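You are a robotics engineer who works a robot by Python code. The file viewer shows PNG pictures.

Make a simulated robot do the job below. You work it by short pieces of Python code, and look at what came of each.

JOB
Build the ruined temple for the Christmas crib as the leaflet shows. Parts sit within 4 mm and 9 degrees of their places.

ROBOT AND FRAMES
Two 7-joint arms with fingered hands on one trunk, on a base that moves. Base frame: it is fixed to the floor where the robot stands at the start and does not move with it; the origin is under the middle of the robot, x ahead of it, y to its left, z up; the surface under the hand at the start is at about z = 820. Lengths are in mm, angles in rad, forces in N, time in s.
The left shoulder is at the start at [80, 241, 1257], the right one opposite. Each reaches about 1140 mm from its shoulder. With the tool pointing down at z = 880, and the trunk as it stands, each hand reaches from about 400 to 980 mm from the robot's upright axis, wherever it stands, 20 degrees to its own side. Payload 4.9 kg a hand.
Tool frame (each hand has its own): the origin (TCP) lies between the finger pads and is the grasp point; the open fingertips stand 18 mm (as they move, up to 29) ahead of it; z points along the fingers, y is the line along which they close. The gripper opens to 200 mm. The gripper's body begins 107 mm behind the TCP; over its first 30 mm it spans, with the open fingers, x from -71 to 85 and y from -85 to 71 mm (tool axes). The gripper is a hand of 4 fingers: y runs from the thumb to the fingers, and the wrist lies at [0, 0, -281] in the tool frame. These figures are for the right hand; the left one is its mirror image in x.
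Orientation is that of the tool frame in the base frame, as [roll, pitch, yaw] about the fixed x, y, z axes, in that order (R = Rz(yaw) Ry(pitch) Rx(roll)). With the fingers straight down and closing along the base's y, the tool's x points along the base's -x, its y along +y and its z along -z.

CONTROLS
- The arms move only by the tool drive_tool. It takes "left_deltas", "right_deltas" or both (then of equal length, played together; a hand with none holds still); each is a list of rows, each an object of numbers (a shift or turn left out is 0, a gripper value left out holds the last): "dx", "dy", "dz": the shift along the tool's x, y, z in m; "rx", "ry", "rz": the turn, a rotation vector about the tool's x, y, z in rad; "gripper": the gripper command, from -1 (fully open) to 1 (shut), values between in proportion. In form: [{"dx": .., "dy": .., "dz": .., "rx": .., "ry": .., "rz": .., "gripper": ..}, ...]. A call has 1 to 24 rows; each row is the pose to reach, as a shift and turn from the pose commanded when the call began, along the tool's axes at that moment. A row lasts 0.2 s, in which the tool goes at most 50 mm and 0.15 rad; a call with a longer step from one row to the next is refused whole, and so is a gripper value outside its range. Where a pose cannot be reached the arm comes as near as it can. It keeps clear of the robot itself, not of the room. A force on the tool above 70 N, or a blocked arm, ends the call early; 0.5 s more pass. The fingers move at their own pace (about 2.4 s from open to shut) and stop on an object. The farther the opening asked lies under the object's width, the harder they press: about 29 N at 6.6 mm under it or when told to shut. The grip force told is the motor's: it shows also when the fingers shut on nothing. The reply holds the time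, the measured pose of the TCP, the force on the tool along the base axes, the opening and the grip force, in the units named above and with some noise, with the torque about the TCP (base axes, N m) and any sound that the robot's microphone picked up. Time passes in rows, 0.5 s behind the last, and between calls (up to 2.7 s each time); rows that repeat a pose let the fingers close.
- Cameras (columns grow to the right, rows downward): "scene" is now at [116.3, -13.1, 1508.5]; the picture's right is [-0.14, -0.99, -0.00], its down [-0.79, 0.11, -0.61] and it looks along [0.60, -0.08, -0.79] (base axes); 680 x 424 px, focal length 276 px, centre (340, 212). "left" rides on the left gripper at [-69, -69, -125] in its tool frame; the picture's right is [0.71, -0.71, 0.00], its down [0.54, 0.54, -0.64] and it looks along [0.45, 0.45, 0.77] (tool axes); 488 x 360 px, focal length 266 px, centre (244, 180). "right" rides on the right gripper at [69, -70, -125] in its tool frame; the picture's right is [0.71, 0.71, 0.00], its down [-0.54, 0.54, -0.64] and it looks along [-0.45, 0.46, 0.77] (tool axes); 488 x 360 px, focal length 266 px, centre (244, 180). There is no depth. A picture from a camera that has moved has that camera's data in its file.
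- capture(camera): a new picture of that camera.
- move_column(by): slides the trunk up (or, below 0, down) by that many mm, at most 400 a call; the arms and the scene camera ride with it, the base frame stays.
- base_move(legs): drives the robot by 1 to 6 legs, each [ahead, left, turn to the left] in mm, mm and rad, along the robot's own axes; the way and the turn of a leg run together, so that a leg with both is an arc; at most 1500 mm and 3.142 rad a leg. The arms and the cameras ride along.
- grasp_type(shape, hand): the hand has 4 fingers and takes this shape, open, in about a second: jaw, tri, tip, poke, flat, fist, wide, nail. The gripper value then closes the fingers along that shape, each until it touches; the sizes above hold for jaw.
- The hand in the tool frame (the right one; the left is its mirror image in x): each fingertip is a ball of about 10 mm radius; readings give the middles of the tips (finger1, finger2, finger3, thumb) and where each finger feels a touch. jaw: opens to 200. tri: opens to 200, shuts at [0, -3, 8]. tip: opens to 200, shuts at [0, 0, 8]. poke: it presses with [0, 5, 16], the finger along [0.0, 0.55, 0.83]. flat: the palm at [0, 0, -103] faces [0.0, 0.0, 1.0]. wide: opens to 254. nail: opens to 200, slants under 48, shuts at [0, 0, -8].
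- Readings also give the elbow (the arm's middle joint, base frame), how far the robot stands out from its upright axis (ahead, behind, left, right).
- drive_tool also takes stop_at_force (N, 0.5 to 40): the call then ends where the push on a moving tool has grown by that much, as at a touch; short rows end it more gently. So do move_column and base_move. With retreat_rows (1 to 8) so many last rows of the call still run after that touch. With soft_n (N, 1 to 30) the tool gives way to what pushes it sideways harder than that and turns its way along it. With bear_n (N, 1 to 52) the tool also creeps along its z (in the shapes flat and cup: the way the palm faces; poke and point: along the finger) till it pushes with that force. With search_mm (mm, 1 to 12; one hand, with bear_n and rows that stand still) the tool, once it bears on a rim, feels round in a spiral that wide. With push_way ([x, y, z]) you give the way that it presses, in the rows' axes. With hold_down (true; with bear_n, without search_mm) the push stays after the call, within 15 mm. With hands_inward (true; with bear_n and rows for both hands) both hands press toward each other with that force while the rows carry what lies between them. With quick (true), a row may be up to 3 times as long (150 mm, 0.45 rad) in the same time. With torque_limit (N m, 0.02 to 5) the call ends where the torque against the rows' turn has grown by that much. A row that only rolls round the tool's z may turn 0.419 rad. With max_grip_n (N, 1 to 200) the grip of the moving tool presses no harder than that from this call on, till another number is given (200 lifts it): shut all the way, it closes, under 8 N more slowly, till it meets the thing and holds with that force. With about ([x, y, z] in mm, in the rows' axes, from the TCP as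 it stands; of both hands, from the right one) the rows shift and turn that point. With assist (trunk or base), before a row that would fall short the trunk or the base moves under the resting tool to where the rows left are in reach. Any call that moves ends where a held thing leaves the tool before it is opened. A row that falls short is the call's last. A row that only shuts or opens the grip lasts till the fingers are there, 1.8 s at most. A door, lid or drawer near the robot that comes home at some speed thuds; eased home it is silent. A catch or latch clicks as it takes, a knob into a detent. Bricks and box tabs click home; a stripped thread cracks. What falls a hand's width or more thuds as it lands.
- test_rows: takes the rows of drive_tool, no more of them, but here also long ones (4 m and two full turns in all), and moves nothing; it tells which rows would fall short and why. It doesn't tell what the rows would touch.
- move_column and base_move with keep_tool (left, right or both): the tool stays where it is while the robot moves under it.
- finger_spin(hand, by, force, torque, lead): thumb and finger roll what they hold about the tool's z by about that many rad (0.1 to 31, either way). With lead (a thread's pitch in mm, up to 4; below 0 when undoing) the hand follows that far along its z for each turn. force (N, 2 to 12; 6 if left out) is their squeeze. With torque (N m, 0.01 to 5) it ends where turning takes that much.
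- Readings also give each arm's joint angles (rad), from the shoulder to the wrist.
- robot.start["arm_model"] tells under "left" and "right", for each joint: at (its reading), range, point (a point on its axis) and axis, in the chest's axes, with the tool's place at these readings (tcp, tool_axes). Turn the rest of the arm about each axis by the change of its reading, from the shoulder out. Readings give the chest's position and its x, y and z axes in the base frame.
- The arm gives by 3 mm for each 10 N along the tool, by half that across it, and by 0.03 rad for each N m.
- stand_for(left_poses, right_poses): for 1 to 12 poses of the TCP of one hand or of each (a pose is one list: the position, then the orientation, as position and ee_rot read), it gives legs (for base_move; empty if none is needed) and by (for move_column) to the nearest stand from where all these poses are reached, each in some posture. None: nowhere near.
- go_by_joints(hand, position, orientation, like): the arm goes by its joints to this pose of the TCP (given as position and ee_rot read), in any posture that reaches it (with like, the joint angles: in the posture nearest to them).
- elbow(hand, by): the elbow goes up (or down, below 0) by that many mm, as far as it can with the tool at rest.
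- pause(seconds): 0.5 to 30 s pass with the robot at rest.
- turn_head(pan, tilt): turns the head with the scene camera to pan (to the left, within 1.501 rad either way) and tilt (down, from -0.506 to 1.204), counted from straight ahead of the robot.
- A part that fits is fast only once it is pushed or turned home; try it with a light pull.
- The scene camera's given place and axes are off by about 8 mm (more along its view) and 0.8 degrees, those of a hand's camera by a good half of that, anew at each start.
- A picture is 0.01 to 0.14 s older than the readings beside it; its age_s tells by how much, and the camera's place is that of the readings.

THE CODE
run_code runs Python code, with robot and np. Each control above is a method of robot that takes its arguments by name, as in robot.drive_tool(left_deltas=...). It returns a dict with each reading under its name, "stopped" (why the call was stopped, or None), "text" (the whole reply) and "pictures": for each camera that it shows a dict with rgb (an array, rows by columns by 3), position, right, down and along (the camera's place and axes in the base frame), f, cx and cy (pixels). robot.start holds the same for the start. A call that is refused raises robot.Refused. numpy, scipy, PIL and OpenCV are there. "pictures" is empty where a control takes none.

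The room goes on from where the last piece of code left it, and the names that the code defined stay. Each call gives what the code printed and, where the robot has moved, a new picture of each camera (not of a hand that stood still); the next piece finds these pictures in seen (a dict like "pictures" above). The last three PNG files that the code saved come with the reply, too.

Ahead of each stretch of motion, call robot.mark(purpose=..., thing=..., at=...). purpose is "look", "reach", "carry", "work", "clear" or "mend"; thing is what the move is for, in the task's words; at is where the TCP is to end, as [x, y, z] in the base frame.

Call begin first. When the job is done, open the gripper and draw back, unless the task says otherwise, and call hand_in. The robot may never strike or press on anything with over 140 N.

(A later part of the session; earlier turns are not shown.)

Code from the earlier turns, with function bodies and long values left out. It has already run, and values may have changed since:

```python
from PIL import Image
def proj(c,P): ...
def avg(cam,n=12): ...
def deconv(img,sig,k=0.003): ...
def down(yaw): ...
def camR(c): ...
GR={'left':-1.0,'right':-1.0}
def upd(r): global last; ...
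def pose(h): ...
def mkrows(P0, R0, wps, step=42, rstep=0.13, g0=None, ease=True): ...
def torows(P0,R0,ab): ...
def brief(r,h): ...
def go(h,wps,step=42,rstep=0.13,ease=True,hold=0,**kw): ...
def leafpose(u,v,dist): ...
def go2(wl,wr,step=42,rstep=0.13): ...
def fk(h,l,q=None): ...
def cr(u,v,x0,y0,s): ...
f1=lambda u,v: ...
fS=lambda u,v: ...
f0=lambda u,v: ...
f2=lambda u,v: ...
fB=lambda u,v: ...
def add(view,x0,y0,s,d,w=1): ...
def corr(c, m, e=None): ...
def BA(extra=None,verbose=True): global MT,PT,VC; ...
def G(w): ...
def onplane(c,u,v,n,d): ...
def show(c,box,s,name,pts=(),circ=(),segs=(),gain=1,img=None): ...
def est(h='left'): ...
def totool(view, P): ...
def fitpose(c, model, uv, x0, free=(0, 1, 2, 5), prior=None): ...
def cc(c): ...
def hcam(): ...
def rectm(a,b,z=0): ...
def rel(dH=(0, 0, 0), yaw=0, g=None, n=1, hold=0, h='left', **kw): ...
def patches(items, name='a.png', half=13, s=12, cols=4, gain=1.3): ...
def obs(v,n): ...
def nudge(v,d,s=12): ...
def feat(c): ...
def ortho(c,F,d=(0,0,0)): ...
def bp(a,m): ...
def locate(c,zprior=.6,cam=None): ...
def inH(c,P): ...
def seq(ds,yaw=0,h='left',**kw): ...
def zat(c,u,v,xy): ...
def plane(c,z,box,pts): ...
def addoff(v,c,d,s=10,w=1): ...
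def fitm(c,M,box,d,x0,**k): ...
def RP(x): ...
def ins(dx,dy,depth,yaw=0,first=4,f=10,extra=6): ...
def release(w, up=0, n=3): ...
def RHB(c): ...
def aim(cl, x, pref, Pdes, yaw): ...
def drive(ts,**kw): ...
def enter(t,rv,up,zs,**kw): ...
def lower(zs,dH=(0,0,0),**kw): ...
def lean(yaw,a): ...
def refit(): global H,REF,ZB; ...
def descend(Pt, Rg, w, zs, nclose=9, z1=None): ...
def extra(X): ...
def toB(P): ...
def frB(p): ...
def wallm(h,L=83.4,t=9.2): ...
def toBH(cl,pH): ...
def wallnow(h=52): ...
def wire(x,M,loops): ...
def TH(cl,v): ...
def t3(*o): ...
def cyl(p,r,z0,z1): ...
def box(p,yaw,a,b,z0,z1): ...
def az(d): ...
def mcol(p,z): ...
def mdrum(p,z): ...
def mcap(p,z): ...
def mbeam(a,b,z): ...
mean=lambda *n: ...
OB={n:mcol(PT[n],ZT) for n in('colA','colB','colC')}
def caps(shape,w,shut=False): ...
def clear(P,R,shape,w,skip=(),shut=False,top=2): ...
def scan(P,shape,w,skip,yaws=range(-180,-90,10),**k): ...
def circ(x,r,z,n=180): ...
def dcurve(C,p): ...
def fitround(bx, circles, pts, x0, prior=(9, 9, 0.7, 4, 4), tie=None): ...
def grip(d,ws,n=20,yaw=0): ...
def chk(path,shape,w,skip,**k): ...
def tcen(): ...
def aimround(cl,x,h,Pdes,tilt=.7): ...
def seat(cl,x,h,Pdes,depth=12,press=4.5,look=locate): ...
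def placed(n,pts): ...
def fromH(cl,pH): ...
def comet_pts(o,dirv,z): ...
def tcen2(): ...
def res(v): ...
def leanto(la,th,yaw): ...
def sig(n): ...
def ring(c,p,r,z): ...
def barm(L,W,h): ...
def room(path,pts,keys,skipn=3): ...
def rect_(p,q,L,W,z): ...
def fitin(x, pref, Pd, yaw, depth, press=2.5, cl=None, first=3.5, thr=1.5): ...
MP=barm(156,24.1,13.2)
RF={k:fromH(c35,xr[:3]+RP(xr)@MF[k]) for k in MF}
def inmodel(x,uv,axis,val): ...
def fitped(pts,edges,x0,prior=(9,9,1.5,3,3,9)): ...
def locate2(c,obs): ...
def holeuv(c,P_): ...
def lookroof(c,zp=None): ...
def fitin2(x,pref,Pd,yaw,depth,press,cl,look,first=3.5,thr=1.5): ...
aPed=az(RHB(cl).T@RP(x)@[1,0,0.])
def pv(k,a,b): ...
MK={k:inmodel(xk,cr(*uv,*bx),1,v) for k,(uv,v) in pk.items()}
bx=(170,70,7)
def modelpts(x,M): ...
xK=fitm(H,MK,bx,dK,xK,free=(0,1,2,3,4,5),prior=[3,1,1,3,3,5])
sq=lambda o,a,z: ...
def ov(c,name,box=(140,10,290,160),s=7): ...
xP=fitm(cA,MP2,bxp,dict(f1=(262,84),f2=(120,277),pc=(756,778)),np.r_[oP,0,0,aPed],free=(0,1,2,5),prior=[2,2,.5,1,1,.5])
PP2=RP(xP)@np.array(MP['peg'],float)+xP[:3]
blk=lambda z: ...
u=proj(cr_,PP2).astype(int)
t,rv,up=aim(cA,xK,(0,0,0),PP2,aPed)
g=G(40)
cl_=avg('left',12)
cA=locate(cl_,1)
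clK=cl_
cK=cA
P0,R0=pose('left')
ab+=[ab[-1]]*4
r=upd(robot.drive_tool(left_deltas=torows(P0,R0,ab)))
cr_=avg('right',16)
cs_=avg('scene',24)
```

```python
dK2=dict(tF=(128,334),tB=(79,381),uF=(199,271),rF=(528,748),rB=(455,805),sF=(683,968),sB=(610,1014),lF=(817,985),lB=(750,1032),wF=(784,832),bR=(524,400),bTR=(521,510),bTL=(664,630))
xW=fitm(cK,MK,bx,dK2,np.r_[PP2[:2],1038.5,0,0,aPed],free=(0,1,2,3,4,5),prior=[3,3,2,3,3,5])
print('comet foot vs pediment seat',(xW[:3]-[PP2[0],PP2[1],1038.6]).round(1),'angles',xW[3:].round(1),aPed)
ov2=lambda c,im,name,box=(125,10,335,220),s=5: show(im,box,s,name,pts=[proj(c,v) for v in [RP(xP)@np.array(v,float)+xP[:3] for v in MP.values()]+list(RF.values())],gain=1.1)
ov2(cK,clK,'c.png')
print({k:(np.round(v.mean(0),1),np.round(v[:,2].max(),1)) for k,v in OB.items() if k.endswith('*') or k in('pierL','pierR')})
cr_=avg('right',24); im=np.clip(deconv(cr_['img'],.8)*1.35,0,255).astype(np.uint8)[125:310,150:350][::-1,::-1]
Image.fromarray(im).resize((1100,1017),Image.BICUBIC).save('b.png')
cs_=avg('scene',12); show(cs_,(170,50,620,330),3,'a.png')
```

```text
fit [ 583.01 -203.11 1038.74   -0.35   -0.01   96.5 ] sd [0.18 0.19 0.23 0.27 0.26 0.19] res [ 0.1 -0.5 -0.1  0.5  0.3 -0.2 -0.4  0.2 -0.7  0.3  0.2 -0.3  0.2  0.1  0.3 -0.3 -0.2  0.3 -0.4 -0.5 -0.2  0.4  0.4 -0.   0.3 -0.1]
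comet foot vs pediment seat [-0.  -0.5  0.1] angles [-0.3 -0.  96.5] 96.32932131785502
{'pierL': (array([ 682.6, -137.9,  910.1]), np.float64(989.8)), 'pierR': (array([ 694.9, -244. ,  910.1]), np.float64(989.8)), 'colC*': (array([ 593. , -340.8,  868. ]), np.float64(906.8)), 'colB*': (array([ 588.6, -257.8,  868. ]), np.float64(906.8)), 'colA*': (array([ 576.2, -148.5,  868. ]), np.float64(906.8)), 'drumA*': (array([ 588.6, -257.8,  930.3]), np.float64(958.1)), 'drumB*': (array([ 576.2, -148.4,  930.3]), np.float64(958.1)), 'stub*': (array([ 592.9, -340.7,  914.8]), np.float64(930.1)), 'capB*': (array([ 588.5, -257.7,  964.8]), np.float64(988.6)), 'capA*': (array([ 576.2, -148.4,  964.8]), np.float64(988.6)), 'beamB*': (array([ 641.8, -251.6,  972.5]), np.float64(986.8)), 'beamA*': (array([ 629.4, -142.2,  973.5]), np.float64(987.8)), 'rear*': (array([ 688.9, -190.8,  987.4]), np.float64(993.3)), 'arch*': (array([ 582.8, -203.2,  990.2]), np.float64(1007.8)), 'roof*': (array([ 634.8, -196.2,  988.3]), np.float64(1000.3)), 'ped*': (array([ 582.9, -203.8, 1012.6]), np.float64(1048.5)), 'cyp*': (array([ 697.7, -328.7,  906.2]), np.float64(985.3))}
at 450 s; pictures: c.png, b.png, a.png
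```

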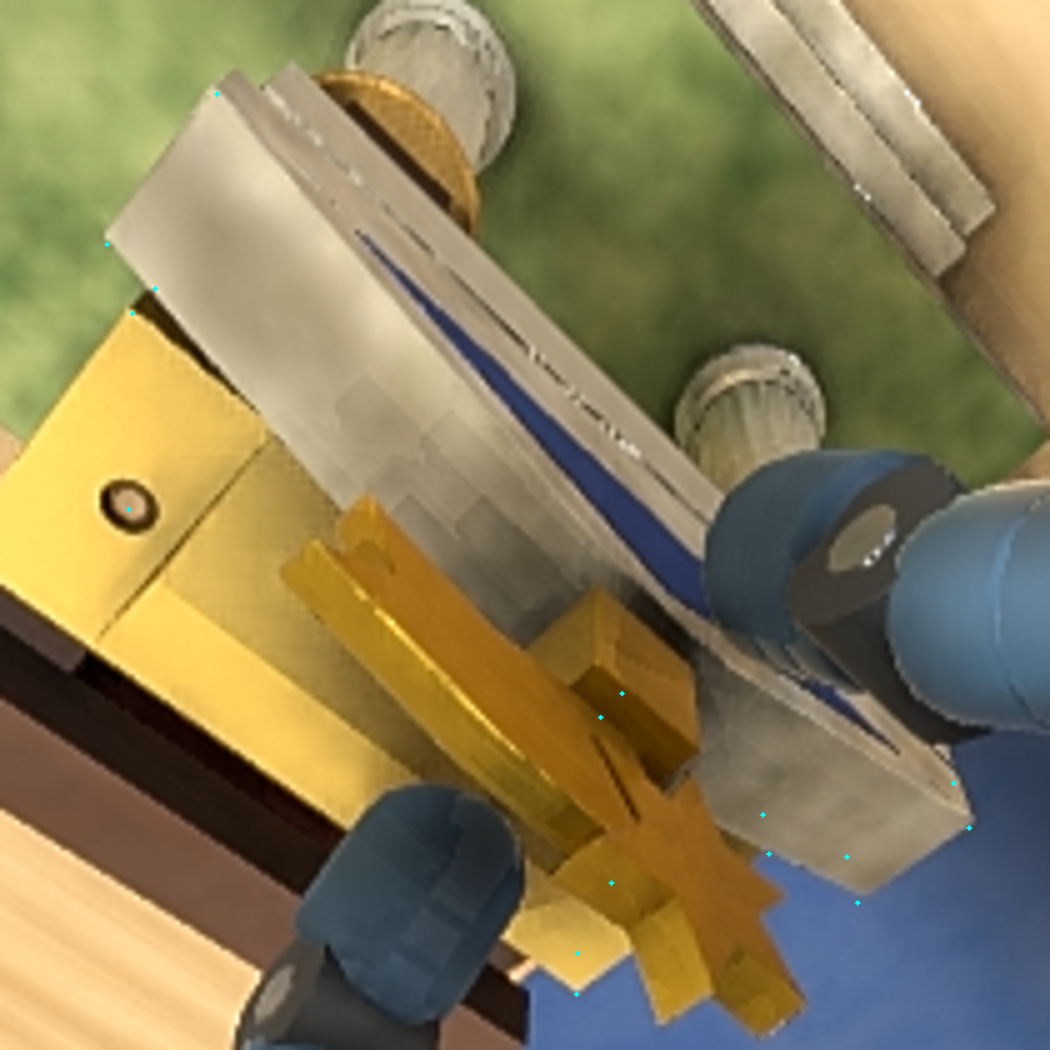

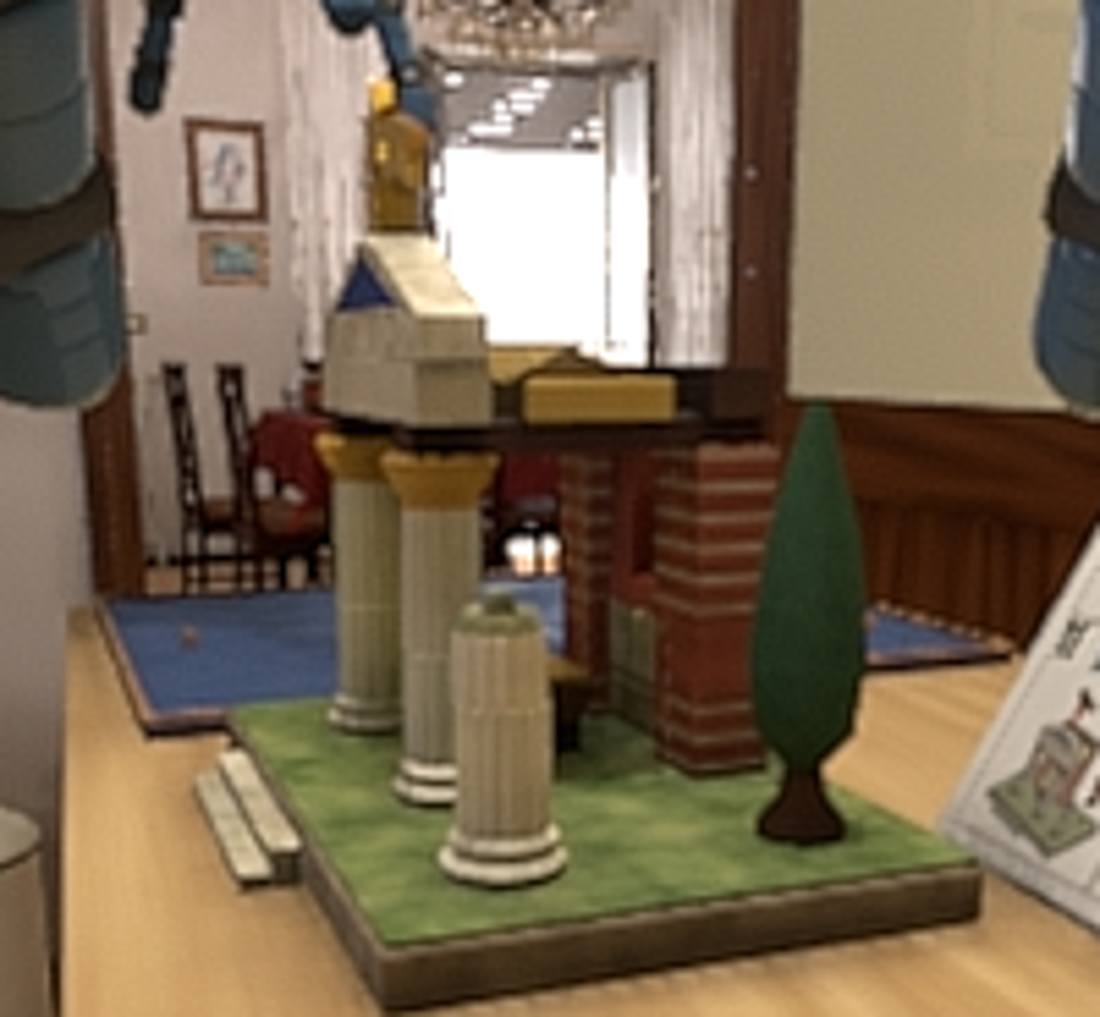

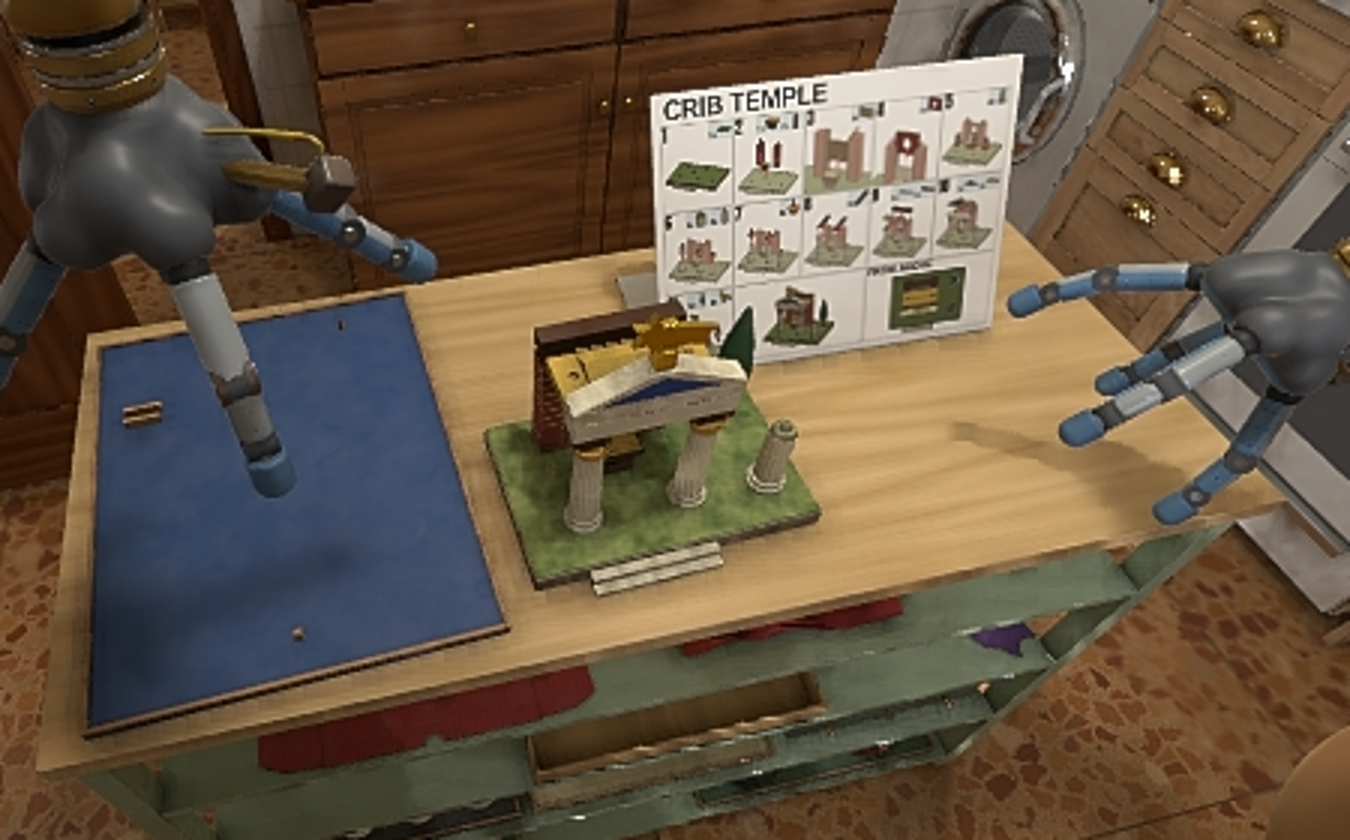

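Request:
hand_in()

```text
Handed in.
```

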